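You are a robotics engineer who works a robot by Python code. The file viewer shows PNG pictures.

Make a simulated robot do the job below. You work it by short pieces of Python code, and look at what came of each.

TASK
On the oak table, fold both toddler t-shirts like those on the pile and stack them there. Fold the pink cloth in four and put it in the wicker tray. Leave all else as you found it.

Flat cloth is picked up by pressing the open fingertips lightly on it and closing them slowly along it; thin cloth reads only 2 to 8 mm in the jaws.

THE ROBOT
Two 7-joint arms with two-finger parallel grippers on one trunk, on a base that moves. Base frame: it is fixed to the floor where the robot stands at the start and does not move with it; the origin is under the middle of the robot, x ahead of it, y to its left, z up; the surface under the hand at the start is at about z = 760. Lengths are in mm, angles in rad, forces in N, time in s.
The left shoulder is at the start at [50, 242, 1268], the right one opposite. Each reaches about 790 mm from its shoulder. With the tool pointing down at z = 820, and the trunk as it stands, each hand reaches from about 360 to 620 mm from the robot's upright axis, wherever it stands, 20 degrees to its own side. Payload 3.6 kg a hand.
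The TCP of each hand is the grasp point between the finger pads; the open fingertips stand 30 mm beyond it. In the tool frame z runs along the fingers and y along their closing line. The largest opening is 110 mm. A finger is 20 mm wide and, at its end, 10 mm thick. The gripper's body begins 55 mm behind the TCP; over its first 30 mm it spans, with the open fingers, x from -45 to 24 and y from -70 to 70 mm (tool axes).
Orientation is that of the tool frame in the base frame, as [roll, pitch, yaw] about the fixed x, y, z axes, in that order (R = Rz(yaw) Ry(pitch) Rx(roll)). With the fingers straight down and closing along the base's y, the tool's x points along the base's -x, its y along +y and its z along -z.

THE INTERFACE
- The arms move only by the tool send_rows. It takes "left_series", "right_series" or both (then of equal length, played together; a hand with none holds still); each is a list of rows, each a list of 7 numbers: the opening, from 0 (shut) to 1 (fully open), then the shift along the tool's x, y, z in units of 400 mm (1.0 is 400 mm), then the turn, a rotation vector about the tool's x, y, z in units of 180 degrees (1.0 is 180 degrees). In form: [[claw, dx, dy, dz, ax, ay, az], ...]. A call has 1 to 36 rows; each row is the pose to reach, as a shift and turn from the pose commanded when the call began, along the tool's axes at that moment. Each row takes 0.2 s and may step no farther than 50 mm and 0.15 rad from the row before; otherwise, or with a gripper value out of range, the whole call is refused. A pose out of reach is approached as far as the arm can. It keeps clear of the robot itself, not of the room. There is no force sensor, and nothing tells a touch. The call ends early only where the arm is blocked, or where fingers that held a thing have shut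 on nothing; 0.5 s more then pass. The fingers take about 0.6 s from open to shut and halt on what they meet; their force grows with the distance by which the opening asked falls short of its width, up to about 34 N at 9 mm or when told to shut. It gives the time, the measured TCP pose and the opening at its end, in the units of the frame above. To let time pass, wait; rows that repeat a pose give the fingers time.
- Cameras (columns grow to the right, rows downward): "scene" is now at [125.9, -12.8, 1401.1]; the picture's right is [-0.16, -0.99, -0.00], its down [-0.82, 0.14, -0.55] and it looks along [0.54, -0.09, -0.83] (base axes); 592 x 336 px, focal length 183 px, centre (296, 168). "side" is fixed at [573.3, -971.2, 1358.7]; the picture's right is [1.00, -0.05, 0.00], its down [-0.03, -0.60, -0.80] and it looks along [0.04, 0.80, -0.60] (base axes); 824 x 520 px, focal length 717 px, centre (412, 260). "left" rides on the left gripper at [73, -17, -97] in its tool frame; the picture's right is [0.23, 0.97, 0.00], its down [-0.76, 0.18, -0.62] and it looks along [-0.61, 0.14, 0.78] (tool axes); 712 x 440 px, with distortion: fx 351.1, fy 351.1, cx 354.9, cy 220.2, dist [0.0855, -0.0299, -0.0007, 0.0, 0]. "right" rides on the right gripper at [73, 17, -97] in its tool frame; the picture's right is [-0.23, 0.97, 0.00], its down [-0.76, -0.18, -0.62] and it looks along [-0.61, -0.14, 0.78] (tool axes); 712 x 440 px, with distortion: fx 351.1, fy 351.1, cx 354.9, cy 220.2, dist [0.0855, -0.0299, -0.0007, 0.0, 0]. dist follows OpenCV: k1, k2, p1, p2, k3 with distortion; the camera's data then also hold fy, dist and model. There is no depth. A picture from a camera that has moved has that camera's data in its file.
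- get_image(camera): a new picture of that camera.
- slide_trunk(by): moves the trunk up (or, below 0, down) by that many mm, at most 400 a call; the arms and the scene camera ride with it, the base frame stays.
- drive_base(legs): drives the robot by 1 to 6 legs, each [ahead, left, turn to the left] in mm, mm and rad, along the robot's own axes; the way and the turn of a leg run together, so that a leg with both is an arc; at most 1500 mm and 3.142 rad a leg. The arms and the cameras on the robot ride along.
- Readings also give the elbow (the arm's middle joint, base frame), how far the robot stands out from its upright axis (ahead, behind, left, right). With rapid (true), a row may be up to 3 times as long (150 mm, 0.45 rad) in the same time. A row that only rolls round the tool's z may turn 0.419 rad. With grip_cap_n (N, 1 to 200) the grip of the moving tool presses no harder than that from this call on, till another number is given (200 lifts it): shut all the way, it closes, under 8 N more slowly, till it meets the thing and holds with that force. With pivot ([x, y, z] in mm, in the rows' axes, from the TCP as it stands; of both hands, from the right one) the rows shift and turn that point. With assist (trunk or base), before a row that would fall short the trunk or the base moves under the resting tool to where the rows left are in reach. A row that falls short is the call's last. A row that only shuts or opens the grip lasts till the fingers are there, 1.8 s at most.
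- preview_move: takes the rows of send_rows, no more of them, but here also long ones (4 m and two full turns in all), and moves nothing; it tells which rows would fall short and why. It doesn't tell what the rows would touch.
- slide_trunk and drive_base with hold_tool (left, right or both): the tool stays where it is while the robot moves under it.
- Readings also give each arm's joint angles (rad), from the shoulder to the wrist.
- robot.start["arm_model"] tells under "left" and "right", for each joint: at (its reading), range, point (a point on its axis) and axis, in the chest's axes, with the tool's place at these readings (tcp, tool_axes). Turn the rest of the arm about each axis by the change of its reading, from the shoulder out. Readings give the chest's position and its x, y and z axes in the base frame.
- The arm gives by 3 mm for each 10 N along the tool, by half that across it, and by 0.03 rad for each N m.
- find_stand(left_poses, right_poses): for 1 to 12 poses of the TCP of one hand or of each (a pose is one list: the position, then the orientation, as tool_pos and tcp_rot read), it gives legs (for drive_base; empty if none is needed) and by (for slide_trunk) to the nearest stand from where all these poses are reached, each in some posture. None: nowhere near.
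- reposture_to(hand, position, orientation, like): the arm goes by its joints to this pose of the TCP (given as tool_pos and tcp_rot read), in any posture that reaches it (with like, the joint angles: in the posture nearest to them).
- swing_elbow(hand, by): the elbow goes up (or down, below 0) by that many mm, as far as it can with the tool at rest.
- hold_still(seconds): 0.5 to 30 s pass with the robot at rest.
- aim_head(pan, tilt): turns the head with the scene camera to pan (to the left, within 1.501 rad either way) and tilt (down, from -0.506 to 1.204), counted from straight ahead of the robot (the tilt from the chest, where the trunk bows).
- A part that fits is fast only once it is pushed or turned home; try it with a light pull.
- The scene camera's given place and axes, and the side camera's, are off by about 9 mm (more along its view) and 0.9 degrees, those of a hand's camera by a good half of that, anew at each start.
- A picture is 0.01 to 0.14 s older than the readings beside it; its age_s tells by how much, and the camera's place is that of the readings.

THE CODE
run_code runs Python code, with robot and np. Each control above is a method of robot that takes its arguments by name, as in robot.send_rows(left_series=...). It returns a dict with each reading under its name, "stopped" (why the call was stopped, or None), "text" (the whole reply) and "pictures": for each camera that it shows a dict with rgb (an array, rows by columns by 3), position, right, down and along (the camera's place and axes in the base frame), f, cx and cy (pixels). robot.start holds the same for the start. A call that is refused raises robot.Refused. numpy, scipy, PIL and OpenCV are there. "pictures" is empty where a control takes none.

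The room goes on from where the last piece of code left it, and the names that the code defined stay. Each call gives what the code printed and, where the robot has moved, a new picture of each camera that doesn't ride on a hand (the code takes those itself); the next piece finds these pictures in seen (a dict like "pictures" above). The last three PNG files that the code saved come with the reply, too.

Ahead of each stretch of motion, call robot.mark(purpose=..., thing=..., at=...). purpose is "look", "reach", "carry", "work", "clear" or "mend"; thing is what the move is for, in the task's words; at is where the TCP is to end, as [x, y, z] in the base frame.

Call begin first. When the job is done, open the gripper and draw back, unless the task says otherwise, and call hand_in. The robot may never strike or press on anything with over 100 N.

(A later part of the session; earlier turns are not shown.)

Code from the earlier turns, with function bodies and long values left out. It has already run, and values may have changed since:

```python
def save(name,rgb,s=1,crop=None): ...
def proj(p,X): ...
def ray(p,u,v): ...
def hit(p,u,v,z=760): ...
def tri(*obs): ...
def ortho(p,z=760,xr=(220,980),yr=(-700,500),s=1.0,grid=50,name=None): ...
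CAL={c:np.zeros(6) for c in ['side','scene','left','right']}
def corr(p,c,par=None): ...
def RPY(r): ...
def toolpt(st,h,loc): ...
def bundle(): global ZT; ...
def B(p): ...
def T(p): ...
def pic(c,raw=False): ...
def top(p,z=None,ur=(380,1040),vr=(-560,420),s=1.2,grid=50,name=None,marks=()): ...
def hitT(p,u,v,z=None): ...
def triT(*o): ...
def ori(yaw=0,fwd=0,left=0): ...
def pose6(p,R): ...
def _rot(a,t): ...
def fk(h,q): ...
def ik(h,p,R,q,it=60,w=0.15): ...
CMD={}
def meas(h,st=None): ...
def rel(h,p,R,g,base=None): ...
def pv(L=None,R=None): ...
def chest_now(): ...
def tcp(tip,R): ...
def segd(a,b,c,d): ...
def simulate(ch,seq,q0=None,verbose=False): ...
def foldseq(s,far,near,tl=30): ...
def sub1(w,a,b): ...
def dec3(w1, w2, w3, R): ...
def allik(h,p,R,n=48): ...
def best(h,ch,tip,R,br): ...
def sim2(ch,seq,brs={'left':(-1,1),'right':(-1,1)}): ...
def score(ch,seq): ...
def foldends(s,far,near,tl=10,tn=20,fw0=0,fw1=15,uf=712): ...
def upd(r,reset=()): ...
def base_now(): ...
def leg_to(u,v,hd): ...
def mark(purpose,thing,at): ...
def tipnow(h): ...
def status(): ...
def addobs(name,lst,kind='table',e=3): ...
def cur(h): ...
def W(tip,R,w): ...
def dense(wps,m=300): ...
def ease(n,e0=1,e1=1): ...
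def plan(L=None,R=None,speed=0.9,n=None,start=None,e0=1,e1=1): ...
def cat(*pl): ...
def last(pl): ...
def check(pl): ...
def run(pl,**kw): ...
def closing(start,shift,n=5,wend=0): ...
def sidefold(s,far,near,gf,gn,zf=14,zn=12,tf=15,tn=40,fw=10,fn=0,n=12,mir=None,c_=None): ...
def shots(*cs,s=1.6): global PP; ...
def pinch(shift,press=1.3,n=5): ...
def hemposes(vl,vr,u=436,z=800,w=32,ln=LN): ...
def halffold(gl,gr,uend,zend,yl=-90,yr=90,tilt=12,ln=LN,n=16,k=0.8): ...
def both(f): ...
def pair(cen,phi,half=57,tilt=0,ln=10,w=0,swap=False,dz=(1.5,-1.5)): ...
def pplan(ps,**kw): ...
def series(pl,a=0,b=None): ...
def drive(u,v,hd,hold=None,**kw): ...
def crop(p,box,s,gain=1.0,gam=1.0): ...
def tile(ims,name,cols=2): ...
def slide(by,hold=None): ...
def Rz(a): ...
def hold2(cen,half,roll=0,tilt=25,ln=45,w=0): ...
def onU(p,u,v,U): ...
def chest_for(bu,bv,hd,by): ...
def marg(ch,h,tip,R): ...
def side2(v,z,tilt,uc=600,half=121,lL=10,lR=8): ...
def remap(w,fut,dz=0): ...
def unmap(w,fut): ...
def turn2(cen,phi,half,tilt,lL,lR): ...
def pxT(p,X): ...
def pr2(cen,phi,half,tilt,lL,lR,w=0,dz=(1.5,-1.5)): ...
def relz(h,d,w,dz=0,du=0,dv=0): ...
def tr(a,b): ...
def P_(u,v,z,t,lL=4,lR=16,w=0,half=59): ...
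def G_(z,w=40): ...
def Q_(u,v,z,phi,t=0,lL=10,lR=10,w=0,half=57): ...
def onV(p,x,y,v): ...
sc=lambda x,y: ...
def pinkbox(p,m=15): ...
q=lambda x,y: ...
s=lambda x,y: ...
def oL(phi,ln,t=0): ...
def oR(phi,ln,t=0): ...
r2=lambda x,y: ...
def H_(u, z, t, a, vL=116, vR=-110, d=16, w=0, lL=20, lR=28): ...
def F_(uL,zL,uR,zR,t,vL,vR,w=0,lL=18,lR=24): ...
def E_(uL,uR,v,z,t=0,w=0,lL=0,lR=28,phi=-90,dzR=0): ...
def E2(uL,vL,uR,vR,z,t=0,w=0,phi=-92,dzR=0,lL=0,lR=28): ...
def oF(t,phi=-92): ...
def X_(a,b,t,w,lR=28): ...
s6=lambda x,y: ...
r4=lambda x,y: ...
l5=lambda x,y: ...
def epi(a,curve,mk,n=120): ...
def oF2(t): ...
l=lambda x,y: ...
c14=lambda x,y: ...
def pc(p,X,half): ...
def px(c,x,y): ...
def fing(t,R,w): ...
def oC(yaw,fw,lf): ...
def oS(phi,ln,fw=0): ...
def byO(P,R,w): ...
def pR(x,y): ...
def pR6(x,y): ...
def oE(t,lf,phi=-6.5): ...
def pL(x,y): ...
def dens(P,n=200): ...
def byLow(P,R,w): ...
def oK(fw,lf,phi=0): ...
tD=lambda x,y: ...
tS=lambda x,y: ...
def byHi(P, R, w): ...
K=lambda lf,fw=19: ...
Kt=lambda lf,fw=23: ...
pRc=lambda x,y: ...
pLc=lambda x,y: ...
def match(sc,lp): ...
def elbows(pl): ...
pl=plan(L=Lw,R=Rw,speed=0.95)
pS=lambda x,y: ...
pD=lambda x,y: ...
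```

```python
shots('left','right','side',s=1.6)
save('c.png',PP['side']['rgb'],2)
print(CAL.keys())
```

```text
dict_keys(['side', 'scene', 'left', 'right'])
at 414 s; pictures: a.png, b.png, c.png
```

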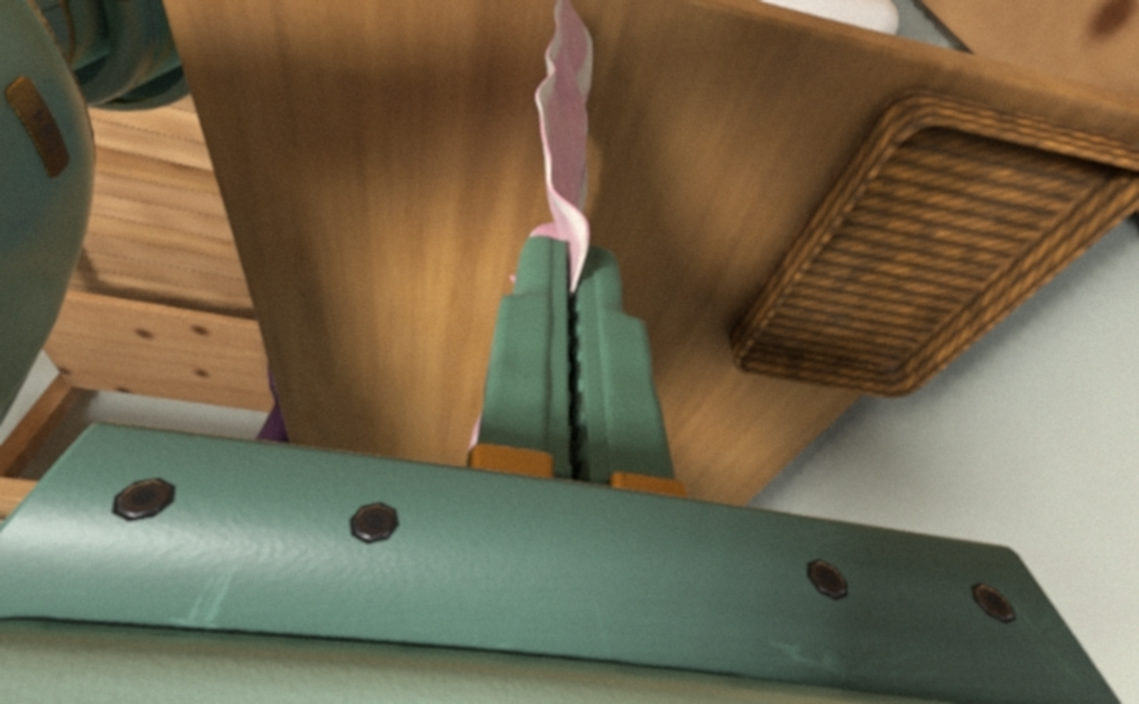

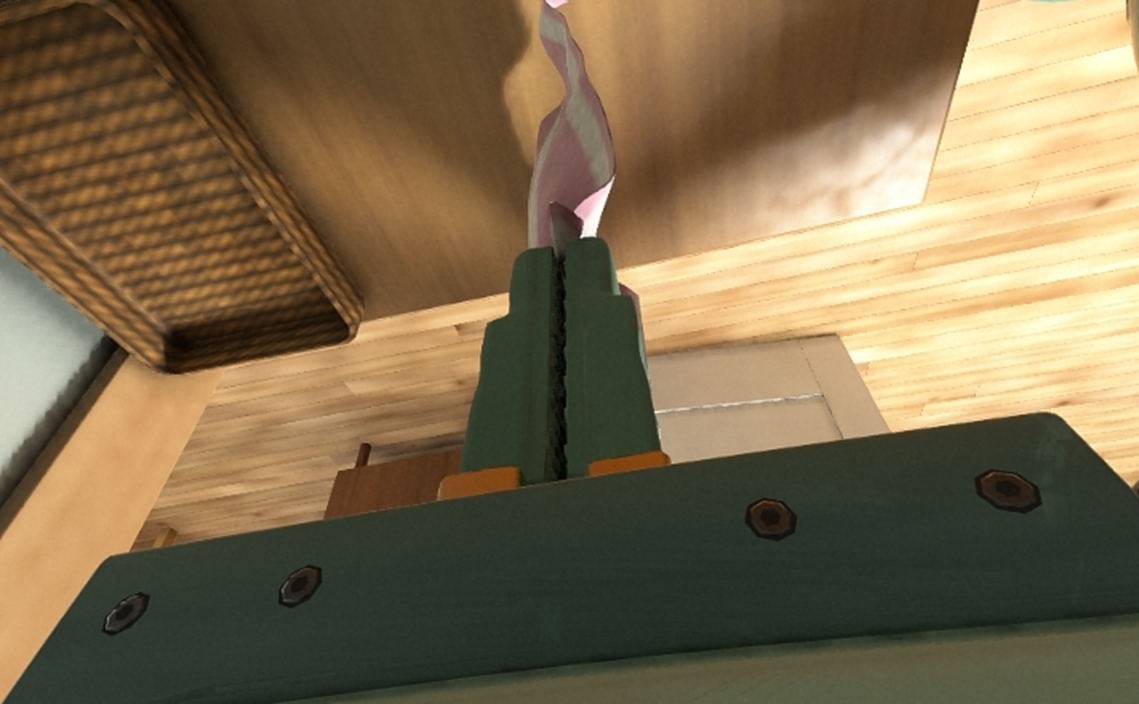

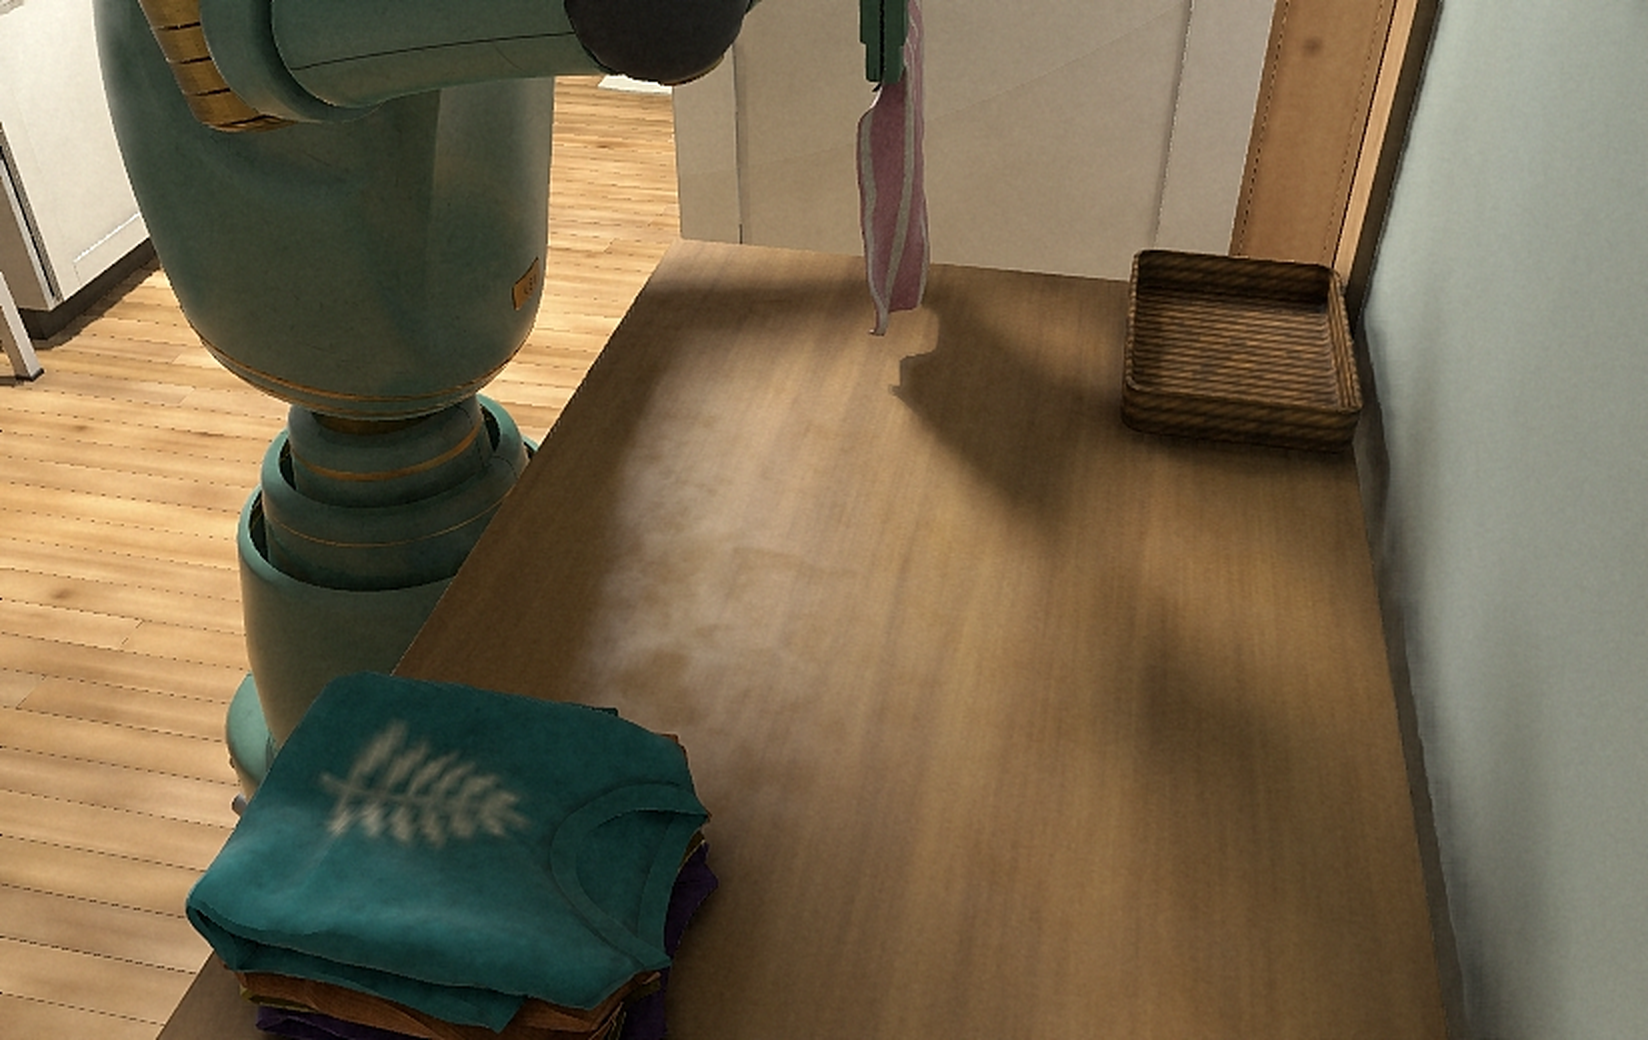

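```python
for x,y in [(923,203),(620,268),(500,294),(365,320)]:
    print('R',hitT(*pR6(x,y),758).round(1))
for x,y in [(758,0),(890,33),(970,55),(1139,93)]:
    print('L',hitT(*pL(x,y),758).round(1))
for x,y in [(681,239),(860,257),(930,263),(1125,281)]:
    print('S',hitT(PP['side'],x/2,y/2,757.4).round(1))
tile([crop(PP['left'],(380,0,712,120),4,1.2),crop(PP['right'],(200,100,600,230),3.3,1.0)],'e1.png',cols=1)
save('e2.png',PP['scene']['rgb'],3)
```

```text
R [416.5 395.9 758. ]
R [635.6 396.1 758. ]
R [735.7 397.4 758. ]
R [853.7 396.2 758. ]
L [737.9 404.3 758. ]
L [818.4 405.3 758. ]
L [870.1 404.7 758. ]
L [981.2 407.4 758. ]
S [420.7 391.2 757.4]
S [592.6 388.6 757.4]
S [657.5 389.7 757.4]
S [833.3 390.1 757.4]
at 414 s; pictures: e1.png, e2.png
```

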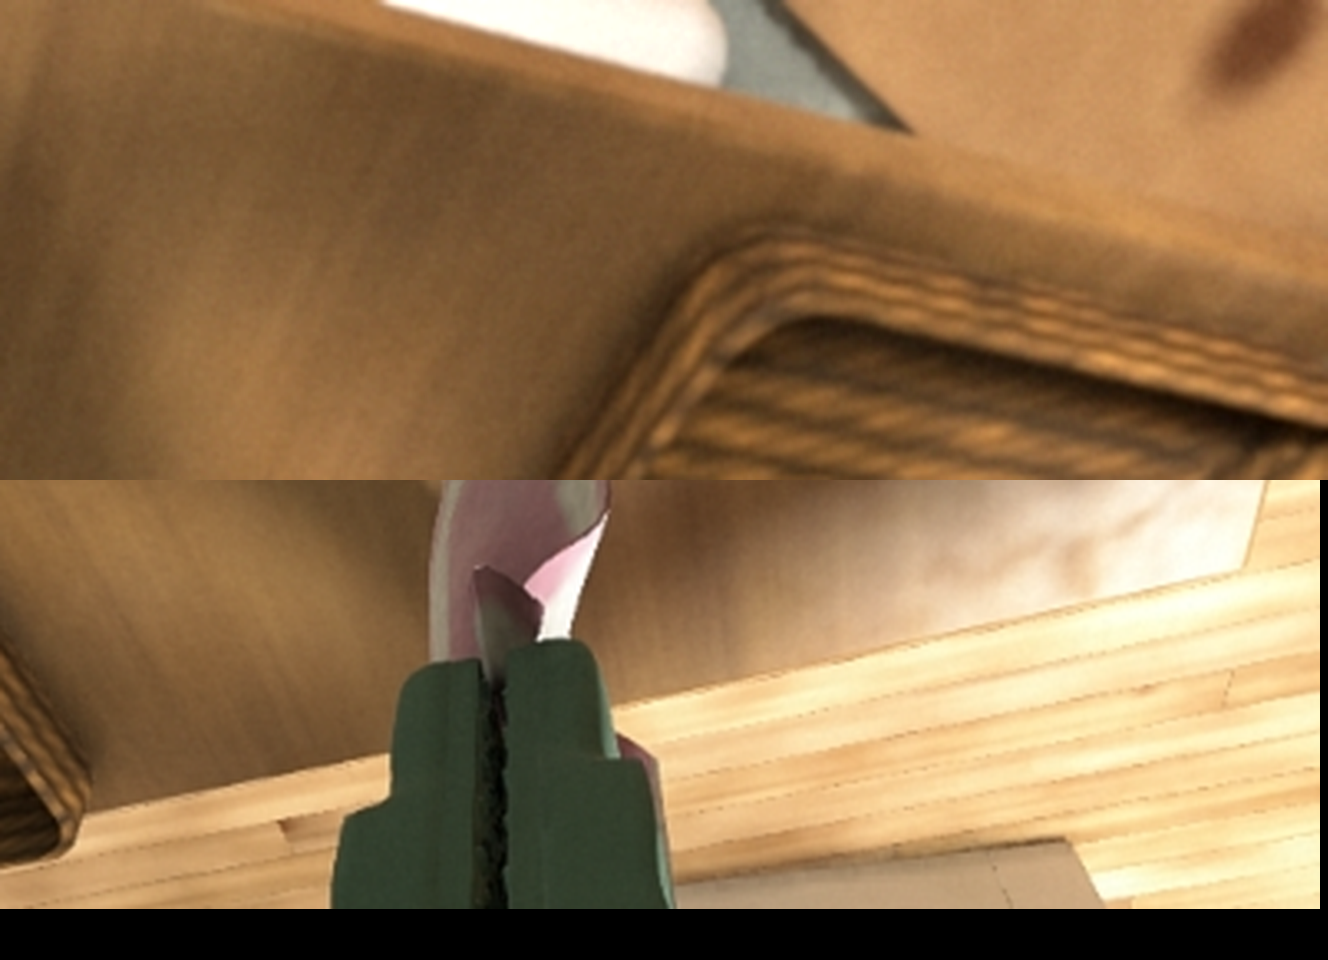

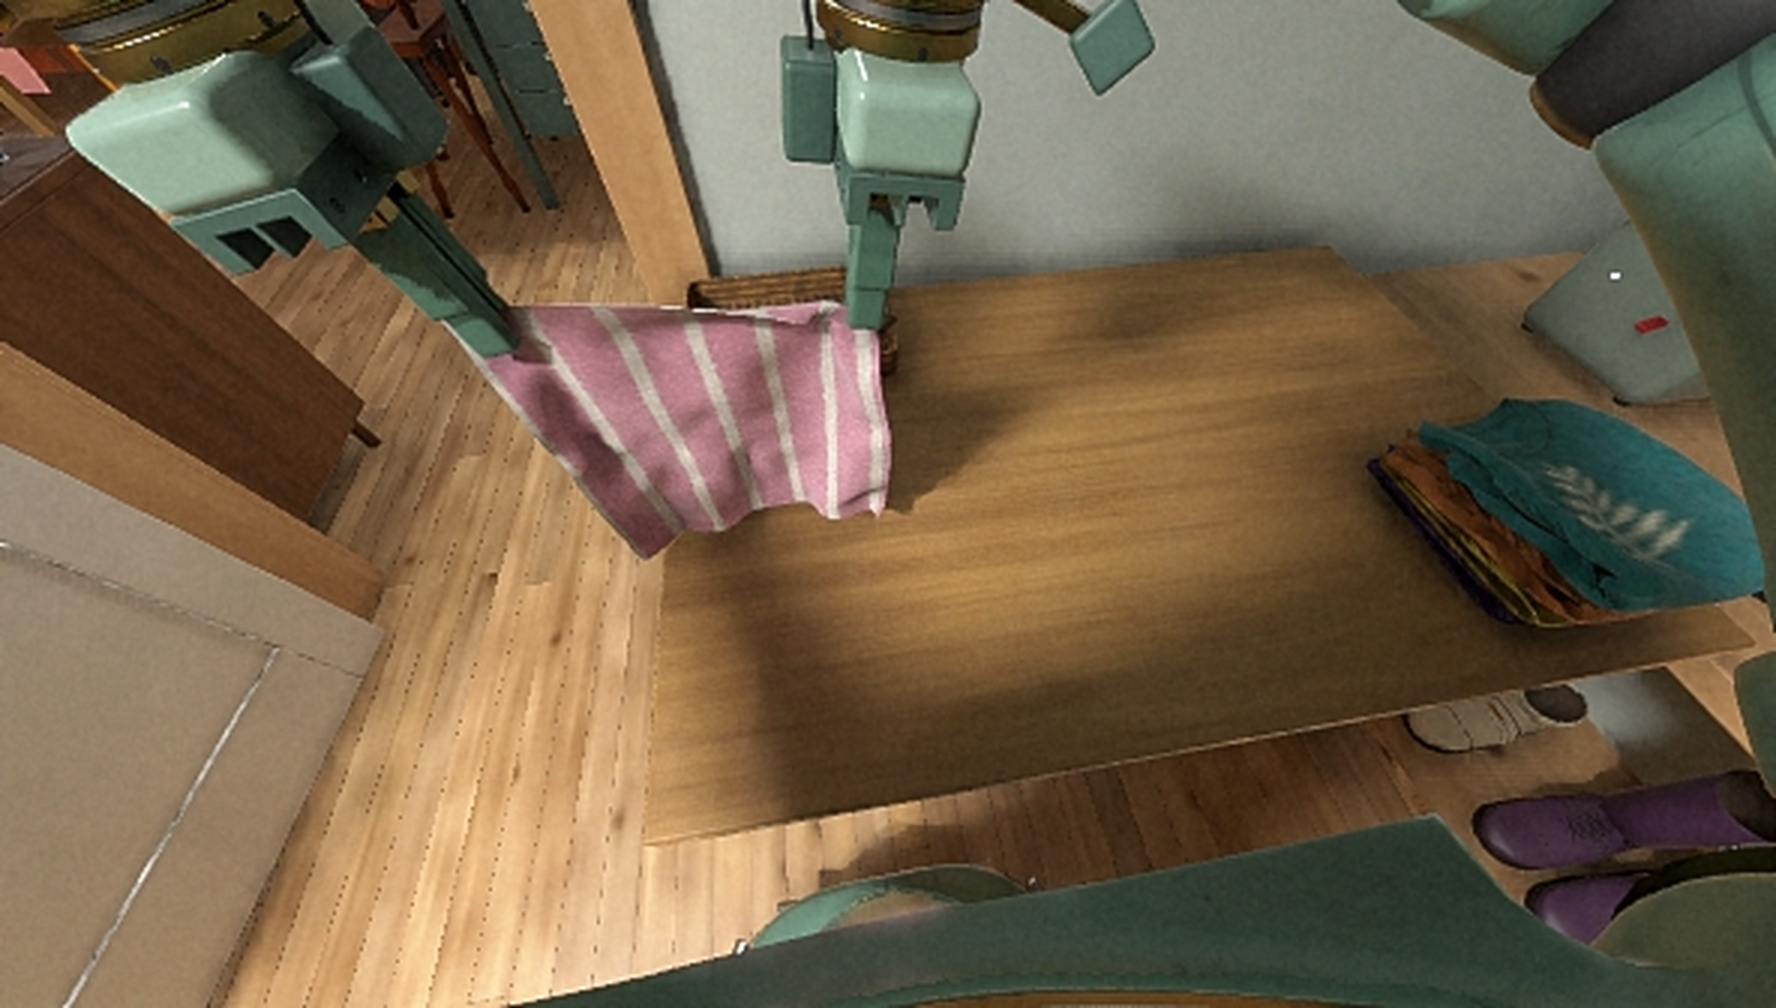

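```python
for x,y in [(390,45),(700,125),(900,180)]:
    print('L',hitT(PP['left'],380+x/4,y/4,758).round(1))
p1=plan(L=[W((600,402,1004),oL(0,10,0),0),W((570,404,992),oL(0,10,-3),0)],
        R=[W((600,204,989),oR(0,8,0),0),W((570,205,977),oR(0,8,-3),0)],speed=0.45)
p2=plan(L=[W((610,404,965),oL(0,10,-5),0),W((680,404,915),oL(0,10,-8),0),W((750,404,860),oL(0,10,-10),0),W((797,404,825),oL(0,10,-10),0)],
        R=[W((609,205,950),oR(0,8,-5),0),W((678,205,901),oR(0,8,-8),0),W((745,205,848),oR(0,8,-10),0),W((789,205,815),oR(0,8,-10),0)],speed=0.5,start=last(p1))
pl=cat(p1,p2); check(pl); elbows(pl); print(CMD['left'][2],CMD['right'][2])
```

```text
L [745.5 397.  758. ]
L [823.2 397.2 758. ]
L [876.1 396.3 758. ]
[18 rows] every row is in reach
left lowest elbow [ 576.  570. 1024.] row 18 end [ 576.  570. 1024.] q [ 1.63  0.38 -1.28  0.99  2.26 -2.1  -0.27]
right lowest elbow [ 594.    4. 1017.] row 18 end [ 594.    4. 1017.] q [ 1.61  0.06 -1.24  0.83  2.12 -2.08 -0.12]
0.0 0.0
at 414 s; pictures: scene, side
```

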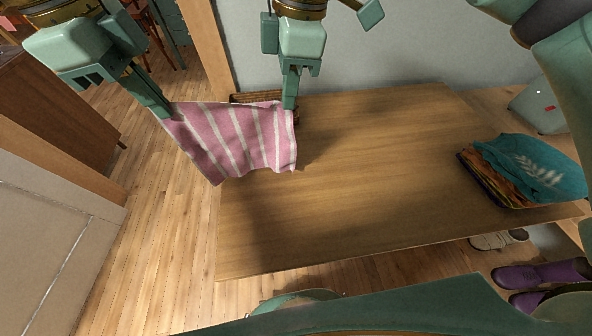

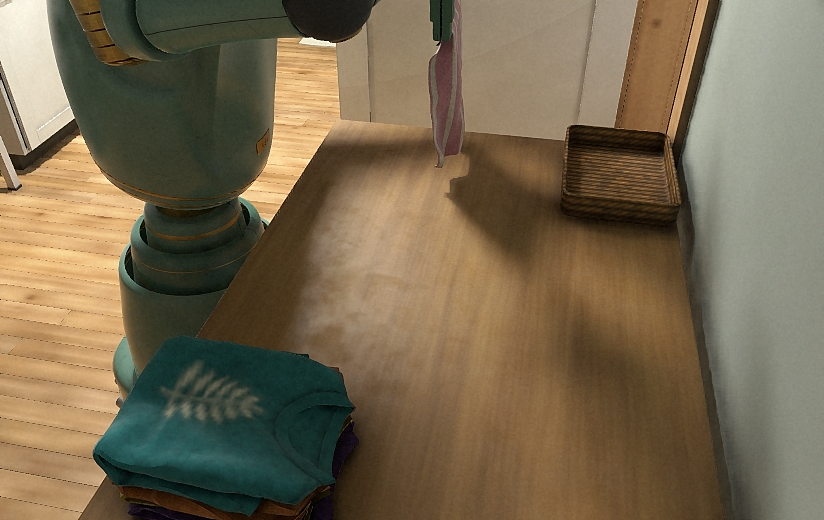

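```python
p1=plan(L=[W((600,403,1004),oL(0,10,0),0),W((570,406,992),oL(0,10,-3),0)],
        R=[W((600,205,989),oR(0,8,0),0),W((570,207,977),oR(0,8,-3),0)],speed=0.45)
p2=plan(L=[W((610,406,965),oL(0,10,-5),0),W((680,406,915),oL(0,10,-8),0),W((750,406,860),oL(0,10,-8),0),W((797,406,825),oL(0,10,-6),0)],
        R=[W((609,207,950),oR(0,8,-5),0),W((678,207,901),oR(0,8,-8),0),W((745,207,848),oR(0,8,-8),0),W((789,207,815),oR(0,8,-6),0)],speed=0.5,start=last(p1))
pl=cat(p1,p2)
if check(pl):
    mark('work','pink cloth',(797,406,855)); run(pl); status()
    shots('left','right'); top(PP['scene'],z=759,ur=(480,900),vr=(100,500),s=2.2,name='c.png')
```

```text
[18 rows] every row is in reach
t 418.2 base [167.1 236.3   0.8] chest [ 265.  233. 1081.] tilt 0.259 trunk [-193.0, 570.0]
 left: tip [796.5 404.8 824.6] off [-0.5 -1.1 -0.4] ang 0.3 w 1.7 q [ 1.84  0.46 -1.72  1.12  2.37 -1.71 -0.44] el [ 572.  591. 1074.]
 right: tip [788.6 206.4 814.7] off [-0.3 -0.5 -0.3] ang 0.3 w 1.9 q [ 1.65  0.12 -1.36  0.96  2.12 -1.94 -0.11] el [ 594.  -15. 1025.]
at 418 s; pictures: scene, side, a.png, b.png, c.png
```

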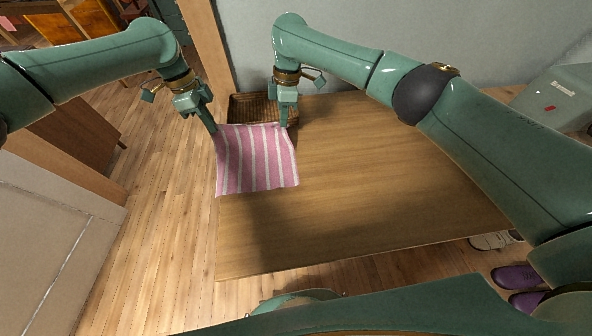

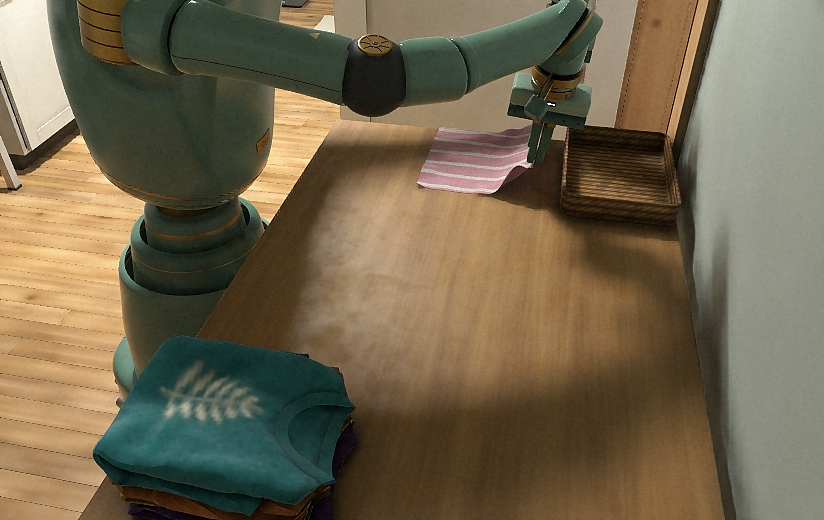

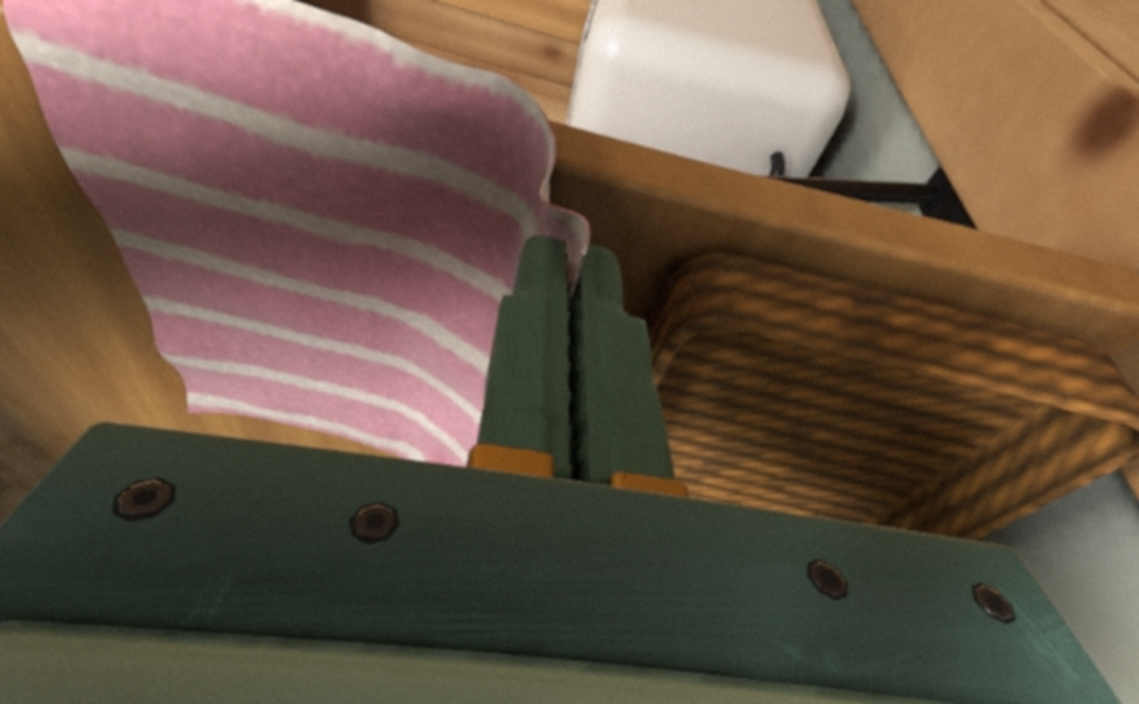

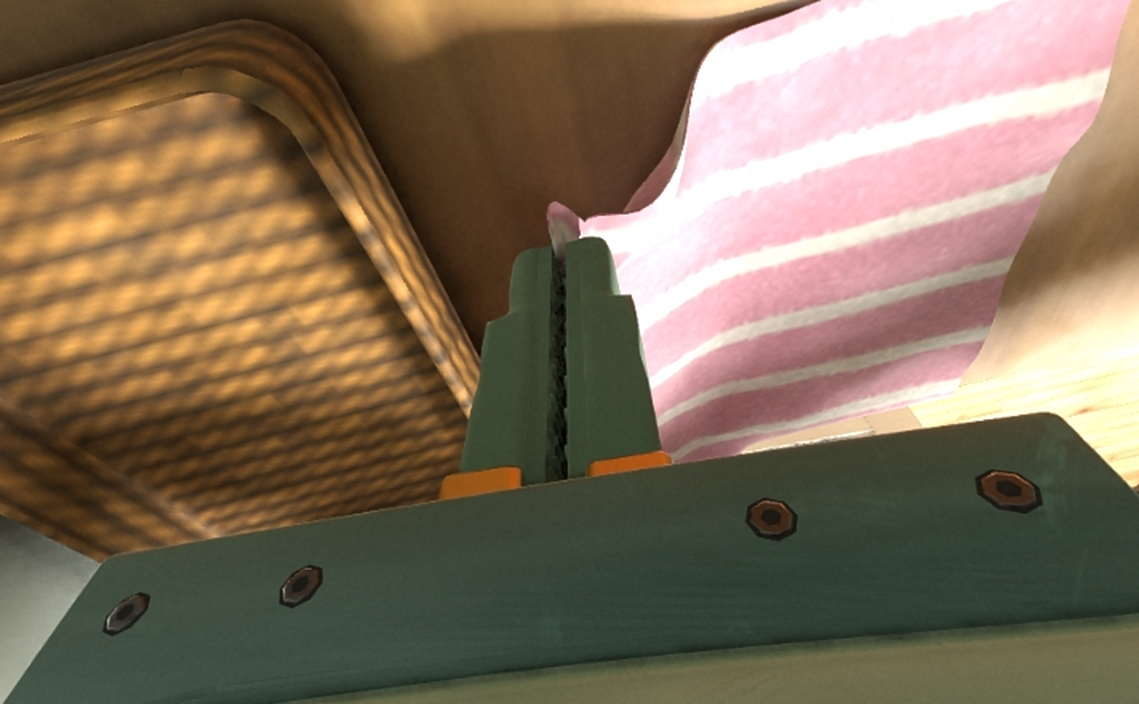

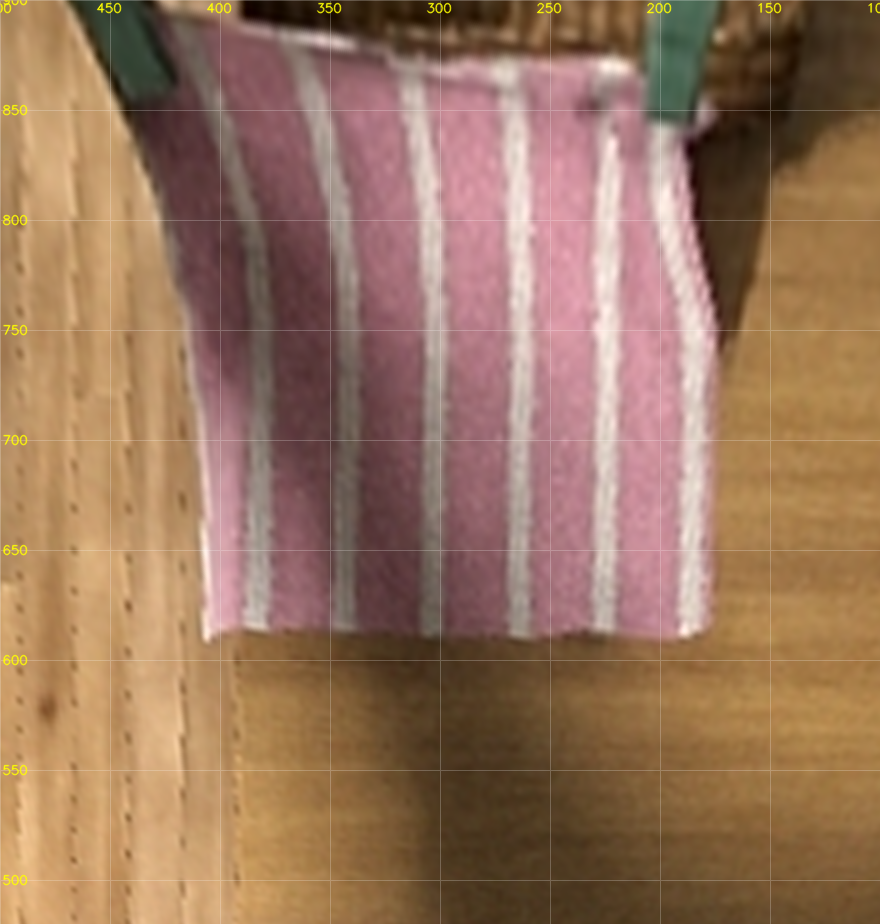

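```python
for x,y in [(15,42),(66,158),(115,238),(148,300),(165,358),(190,400),(188,412)]:
    print('L',hitT(*pL(x,y),759).round(1))
for x,y in [(1108,85),(1050,183),(1008,265),(988,335),(960,388)]:
    print('R',hitT(*pR6(x,y),759).round(1))
for x,y in [(418,183),(440,128)]:
    print('S',hitT(PP['side'],x,y,758).round(1))
tile([crop(PP['side'],(390,100,600,220),6),crop(PP['right'],(480,150,712,290),5,0.9)],'e3.png',cols=1)
```

```text
L [604.5 384.2 759. ]
L [602.1 341.1 759. ]
L [606.  303.8 759. ]
L [607.3 266.5 759. ]
L [601.2 219.8 759. ]
L [603.8 181.5 759. ]
L [598.8 166.8 759. ]
R [604.2 236.4 759. ]
R [609.2 271.4 759. ]
R [611.6 310.  759. ]
R [606.3 355.2 759. ]
R [608.7 395.2 759. ]
S [609.4 192.9 758. ]
S [610.5 393.2 758. ]
at 418 s; pictures: e3.png
```

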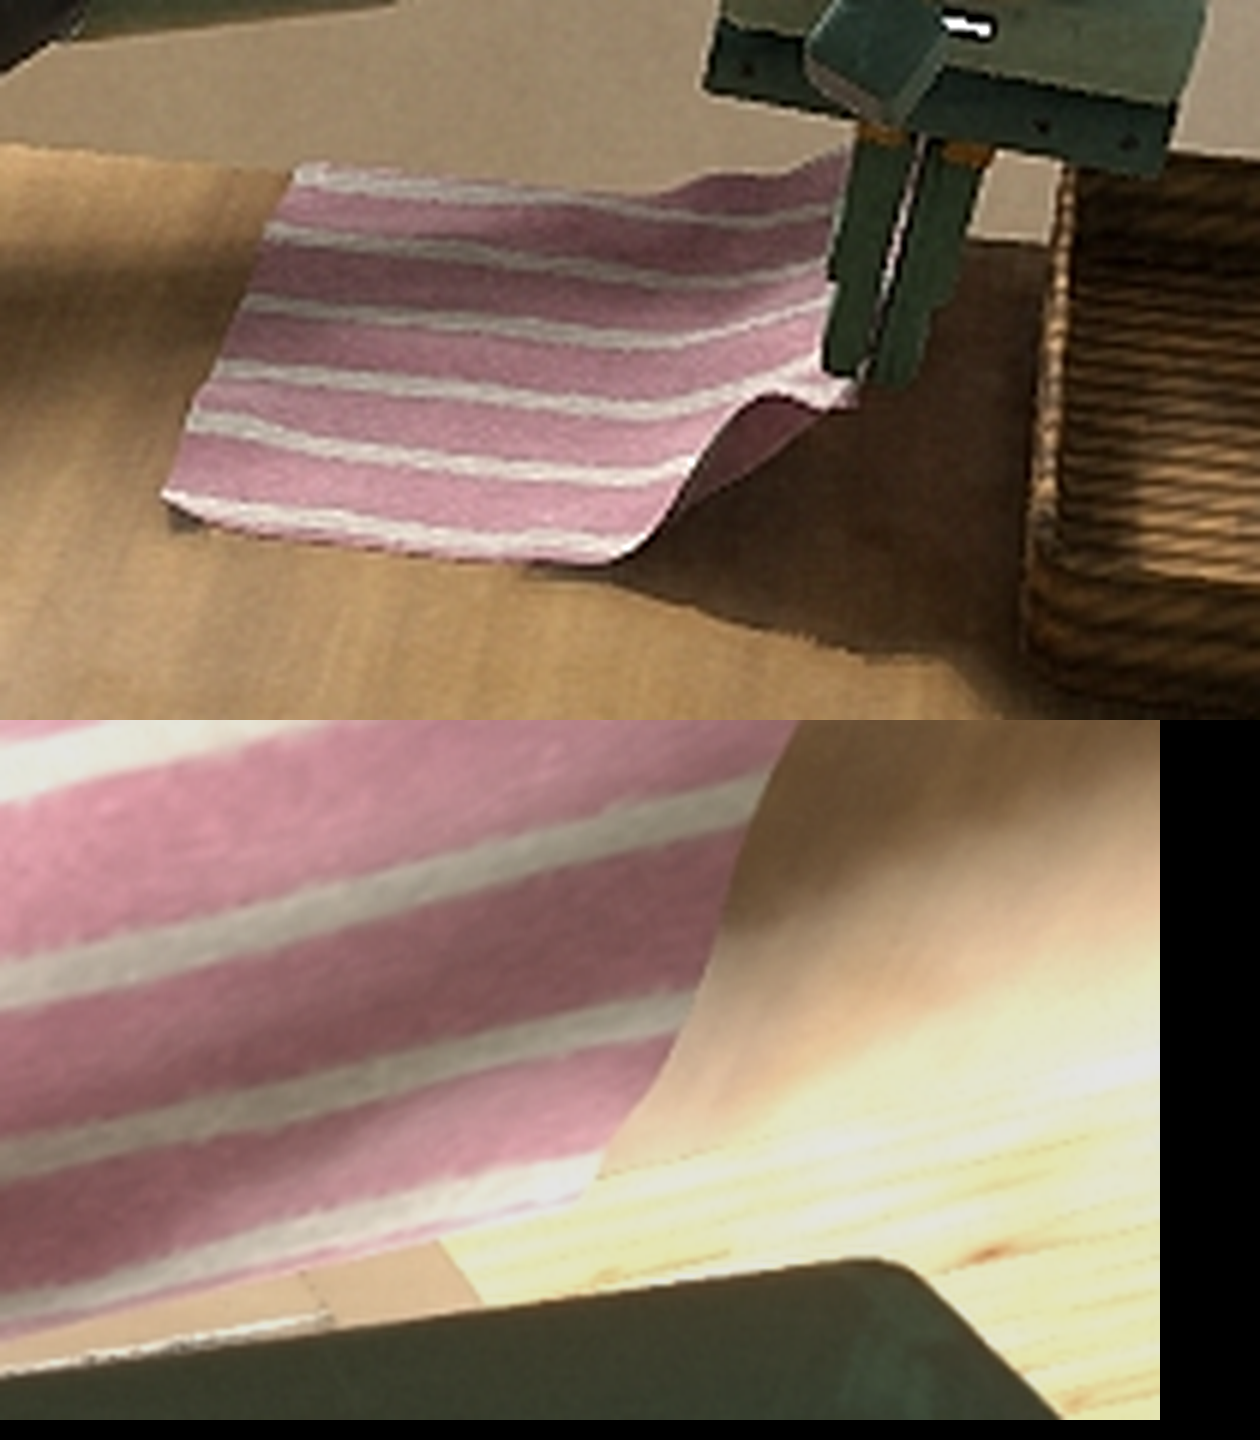

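```python
pl=plan(L=[W((765,405,852),oL(0,10,2),0),W((720,404,861),oL(0,10,10),0),W((678,403,838),oL(0,10,18),0),W((644,402,797),oL(0,10,23),0),W((629,402,774),oL(0,10,25),0)],
        R=[W((760,205,838),oR(0,8,2),0),W((720,203,846),oR(0,8,10),0),W((686,202,827),oR(0,8,18),0),W((658,201,793),oR(0,8,23),0),W((645,201,773),oR(0,8,25),0)],speed=0.5)
elbows(pl)
if check(pl):
    mark('work','pink cloth',(617,407,801)); run(pl); status()
    shots('left','right'); top(PP['scene'],z=760,ur=(520,800),vr=(130,470),s=3,name='c.png')
```

```text
left lowest elbow [452. 716. 969.] row 11 end [452. 716. 969.] q [ 1.25  0.96 -1.36  2.38  1.24 -1.63  0.32]
right lowest elbow [ 563. -118.  978.] row 11 end [ 563. -118.  978.] q [ 1.49  0.46 -1.61  2.15  1.33 -1.81  0.71]
[11 rows] every row is in reach
t 420.8 base [167.1 236.3   0.8] chest [ 265.  233. 1080.] tilt 0.259 trunk [-193.0, 570.0]
 left: tip [628.5 400.6 774.8] off [-0.5 -1.2  0.8] ang 0.5 w 1.7 q [ 1.72  0.95 -1.87  2.38  1.16 -1.36  0.43] el [ 480.  714. 1043.]
 right: tip [644.  201.6 774.2] off [-0.9  0.4  1.2] ang 0.4 w 1.9 q [ 1.51  0.46 -1.61  2.15  1.34 -1.8   0.71] el [ 563. -118.  981.]
at 421 s; pictures: scene, side, a.png, b.png, c.png
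```

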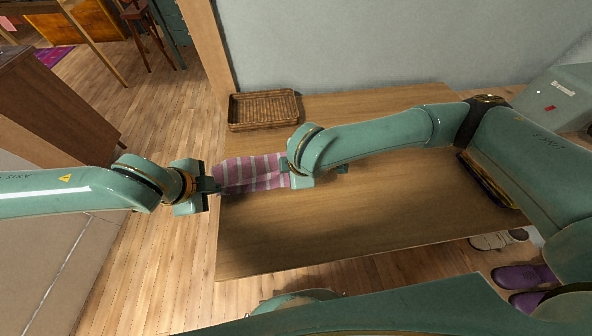

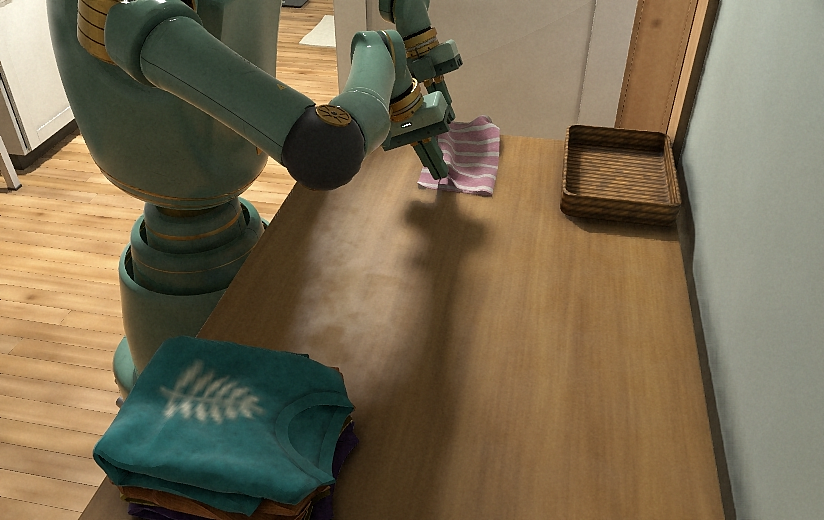

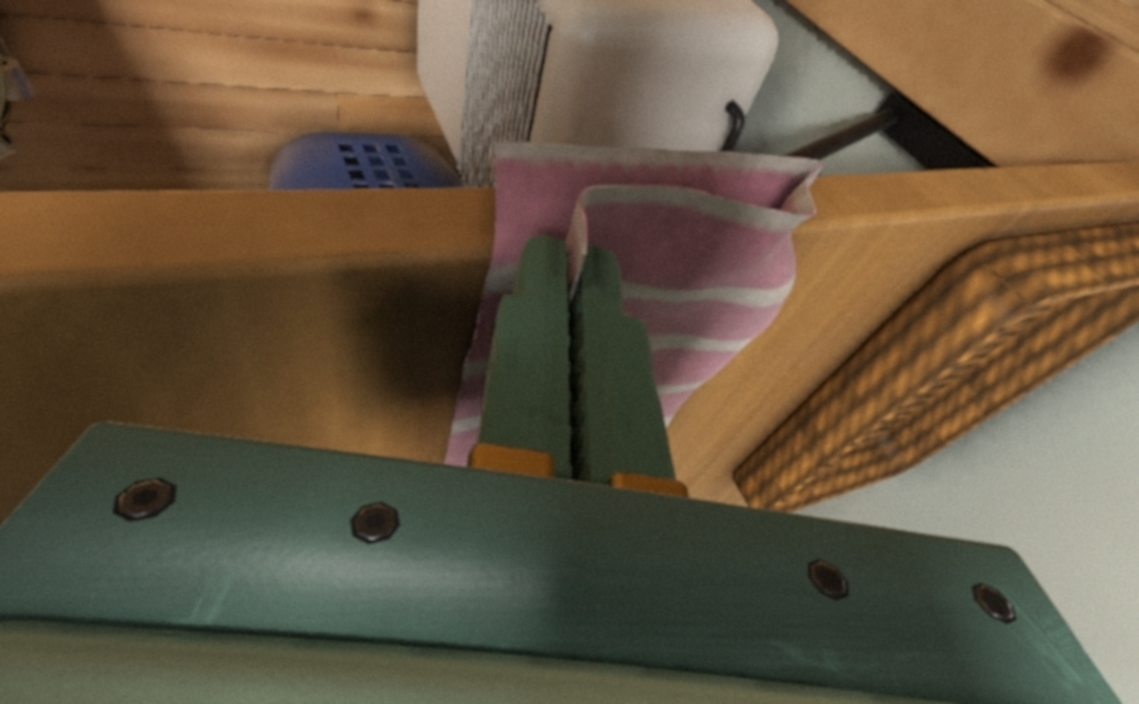

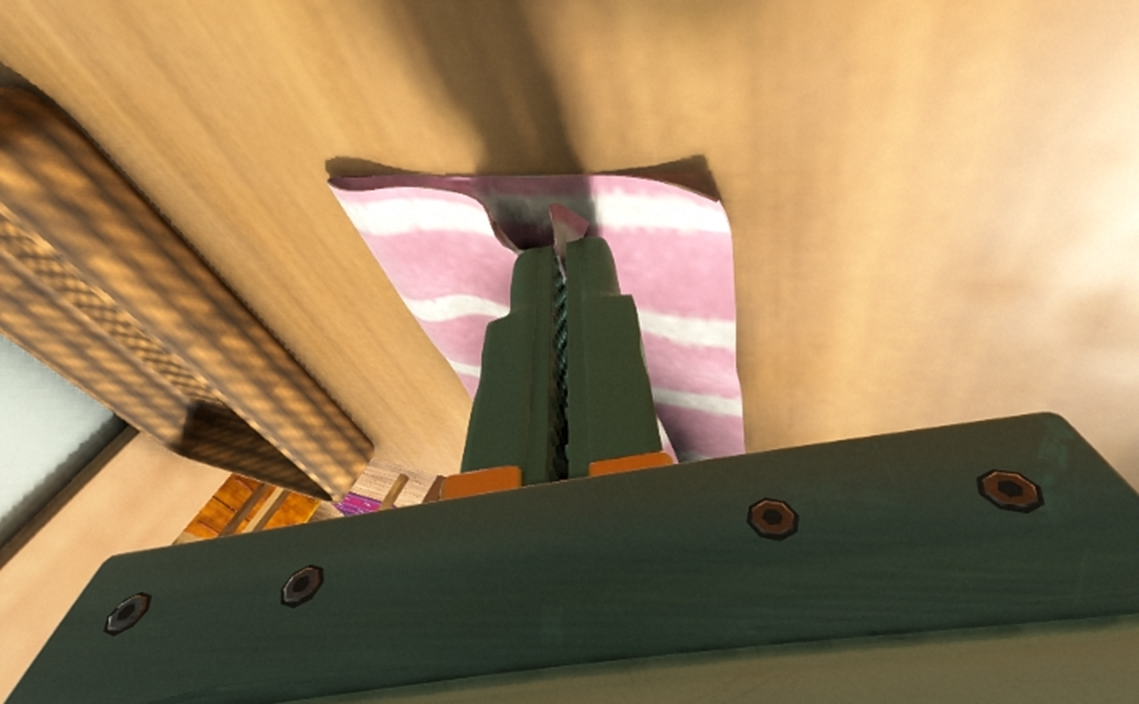

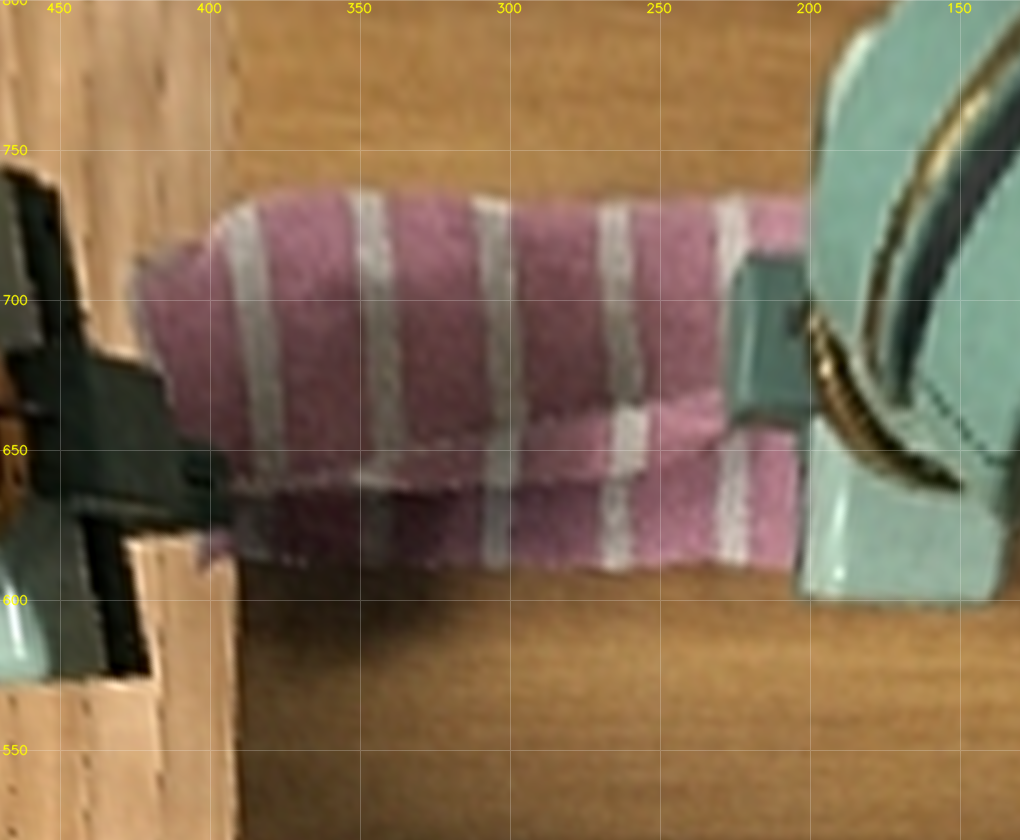

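```python
for x,y in [(490,265),(465,370),(448,460),(795,280),(745,345),(700,388)]:
    print('L',hitT(*pL(x,y),760).round(1))
for x,y in [(720,203),(737,330),(745,450),(330,180),(420,320),(478,395),(600,176),(450,177),(620,212),(430,212)]:
    print('R',hitT(*pR6(x,y),760).round(1))
tile([crop(PP['side'],(400,100,520,205),7.5,1.2),crop(PP['right'],(280,90,480,290),4,0.95),crop(PP['left'],(280,70,530,220),3.6,1.4),crop(PP['scene'],(200,140,320,205),7.5,1.4)],'e4.png',cols=2)
```

```text
L [613.1 392.1 760. ]
L [611.9 344.9 760. ]
L [612.5 283.6 760. ]
L [745.2 371.  760. ]
L [745.1 330.6 760. ]
L [736.1 299.8 760. ]
R [608.6 192.  760. ]
R [606.3 234.9 760. ]
R [606.3 299.  760. ]
R [730.7 185.3 760. ]
R [730.8 248.4 760. ]
R [724.3 296.5 760. ]
R [637.3 184.3 760. ]
R [683.3 184.2 760. ]
R [634.1 194.8 760. ]
R [697.  196.2 760. ]
at 421 s; pictures: e4.png
```

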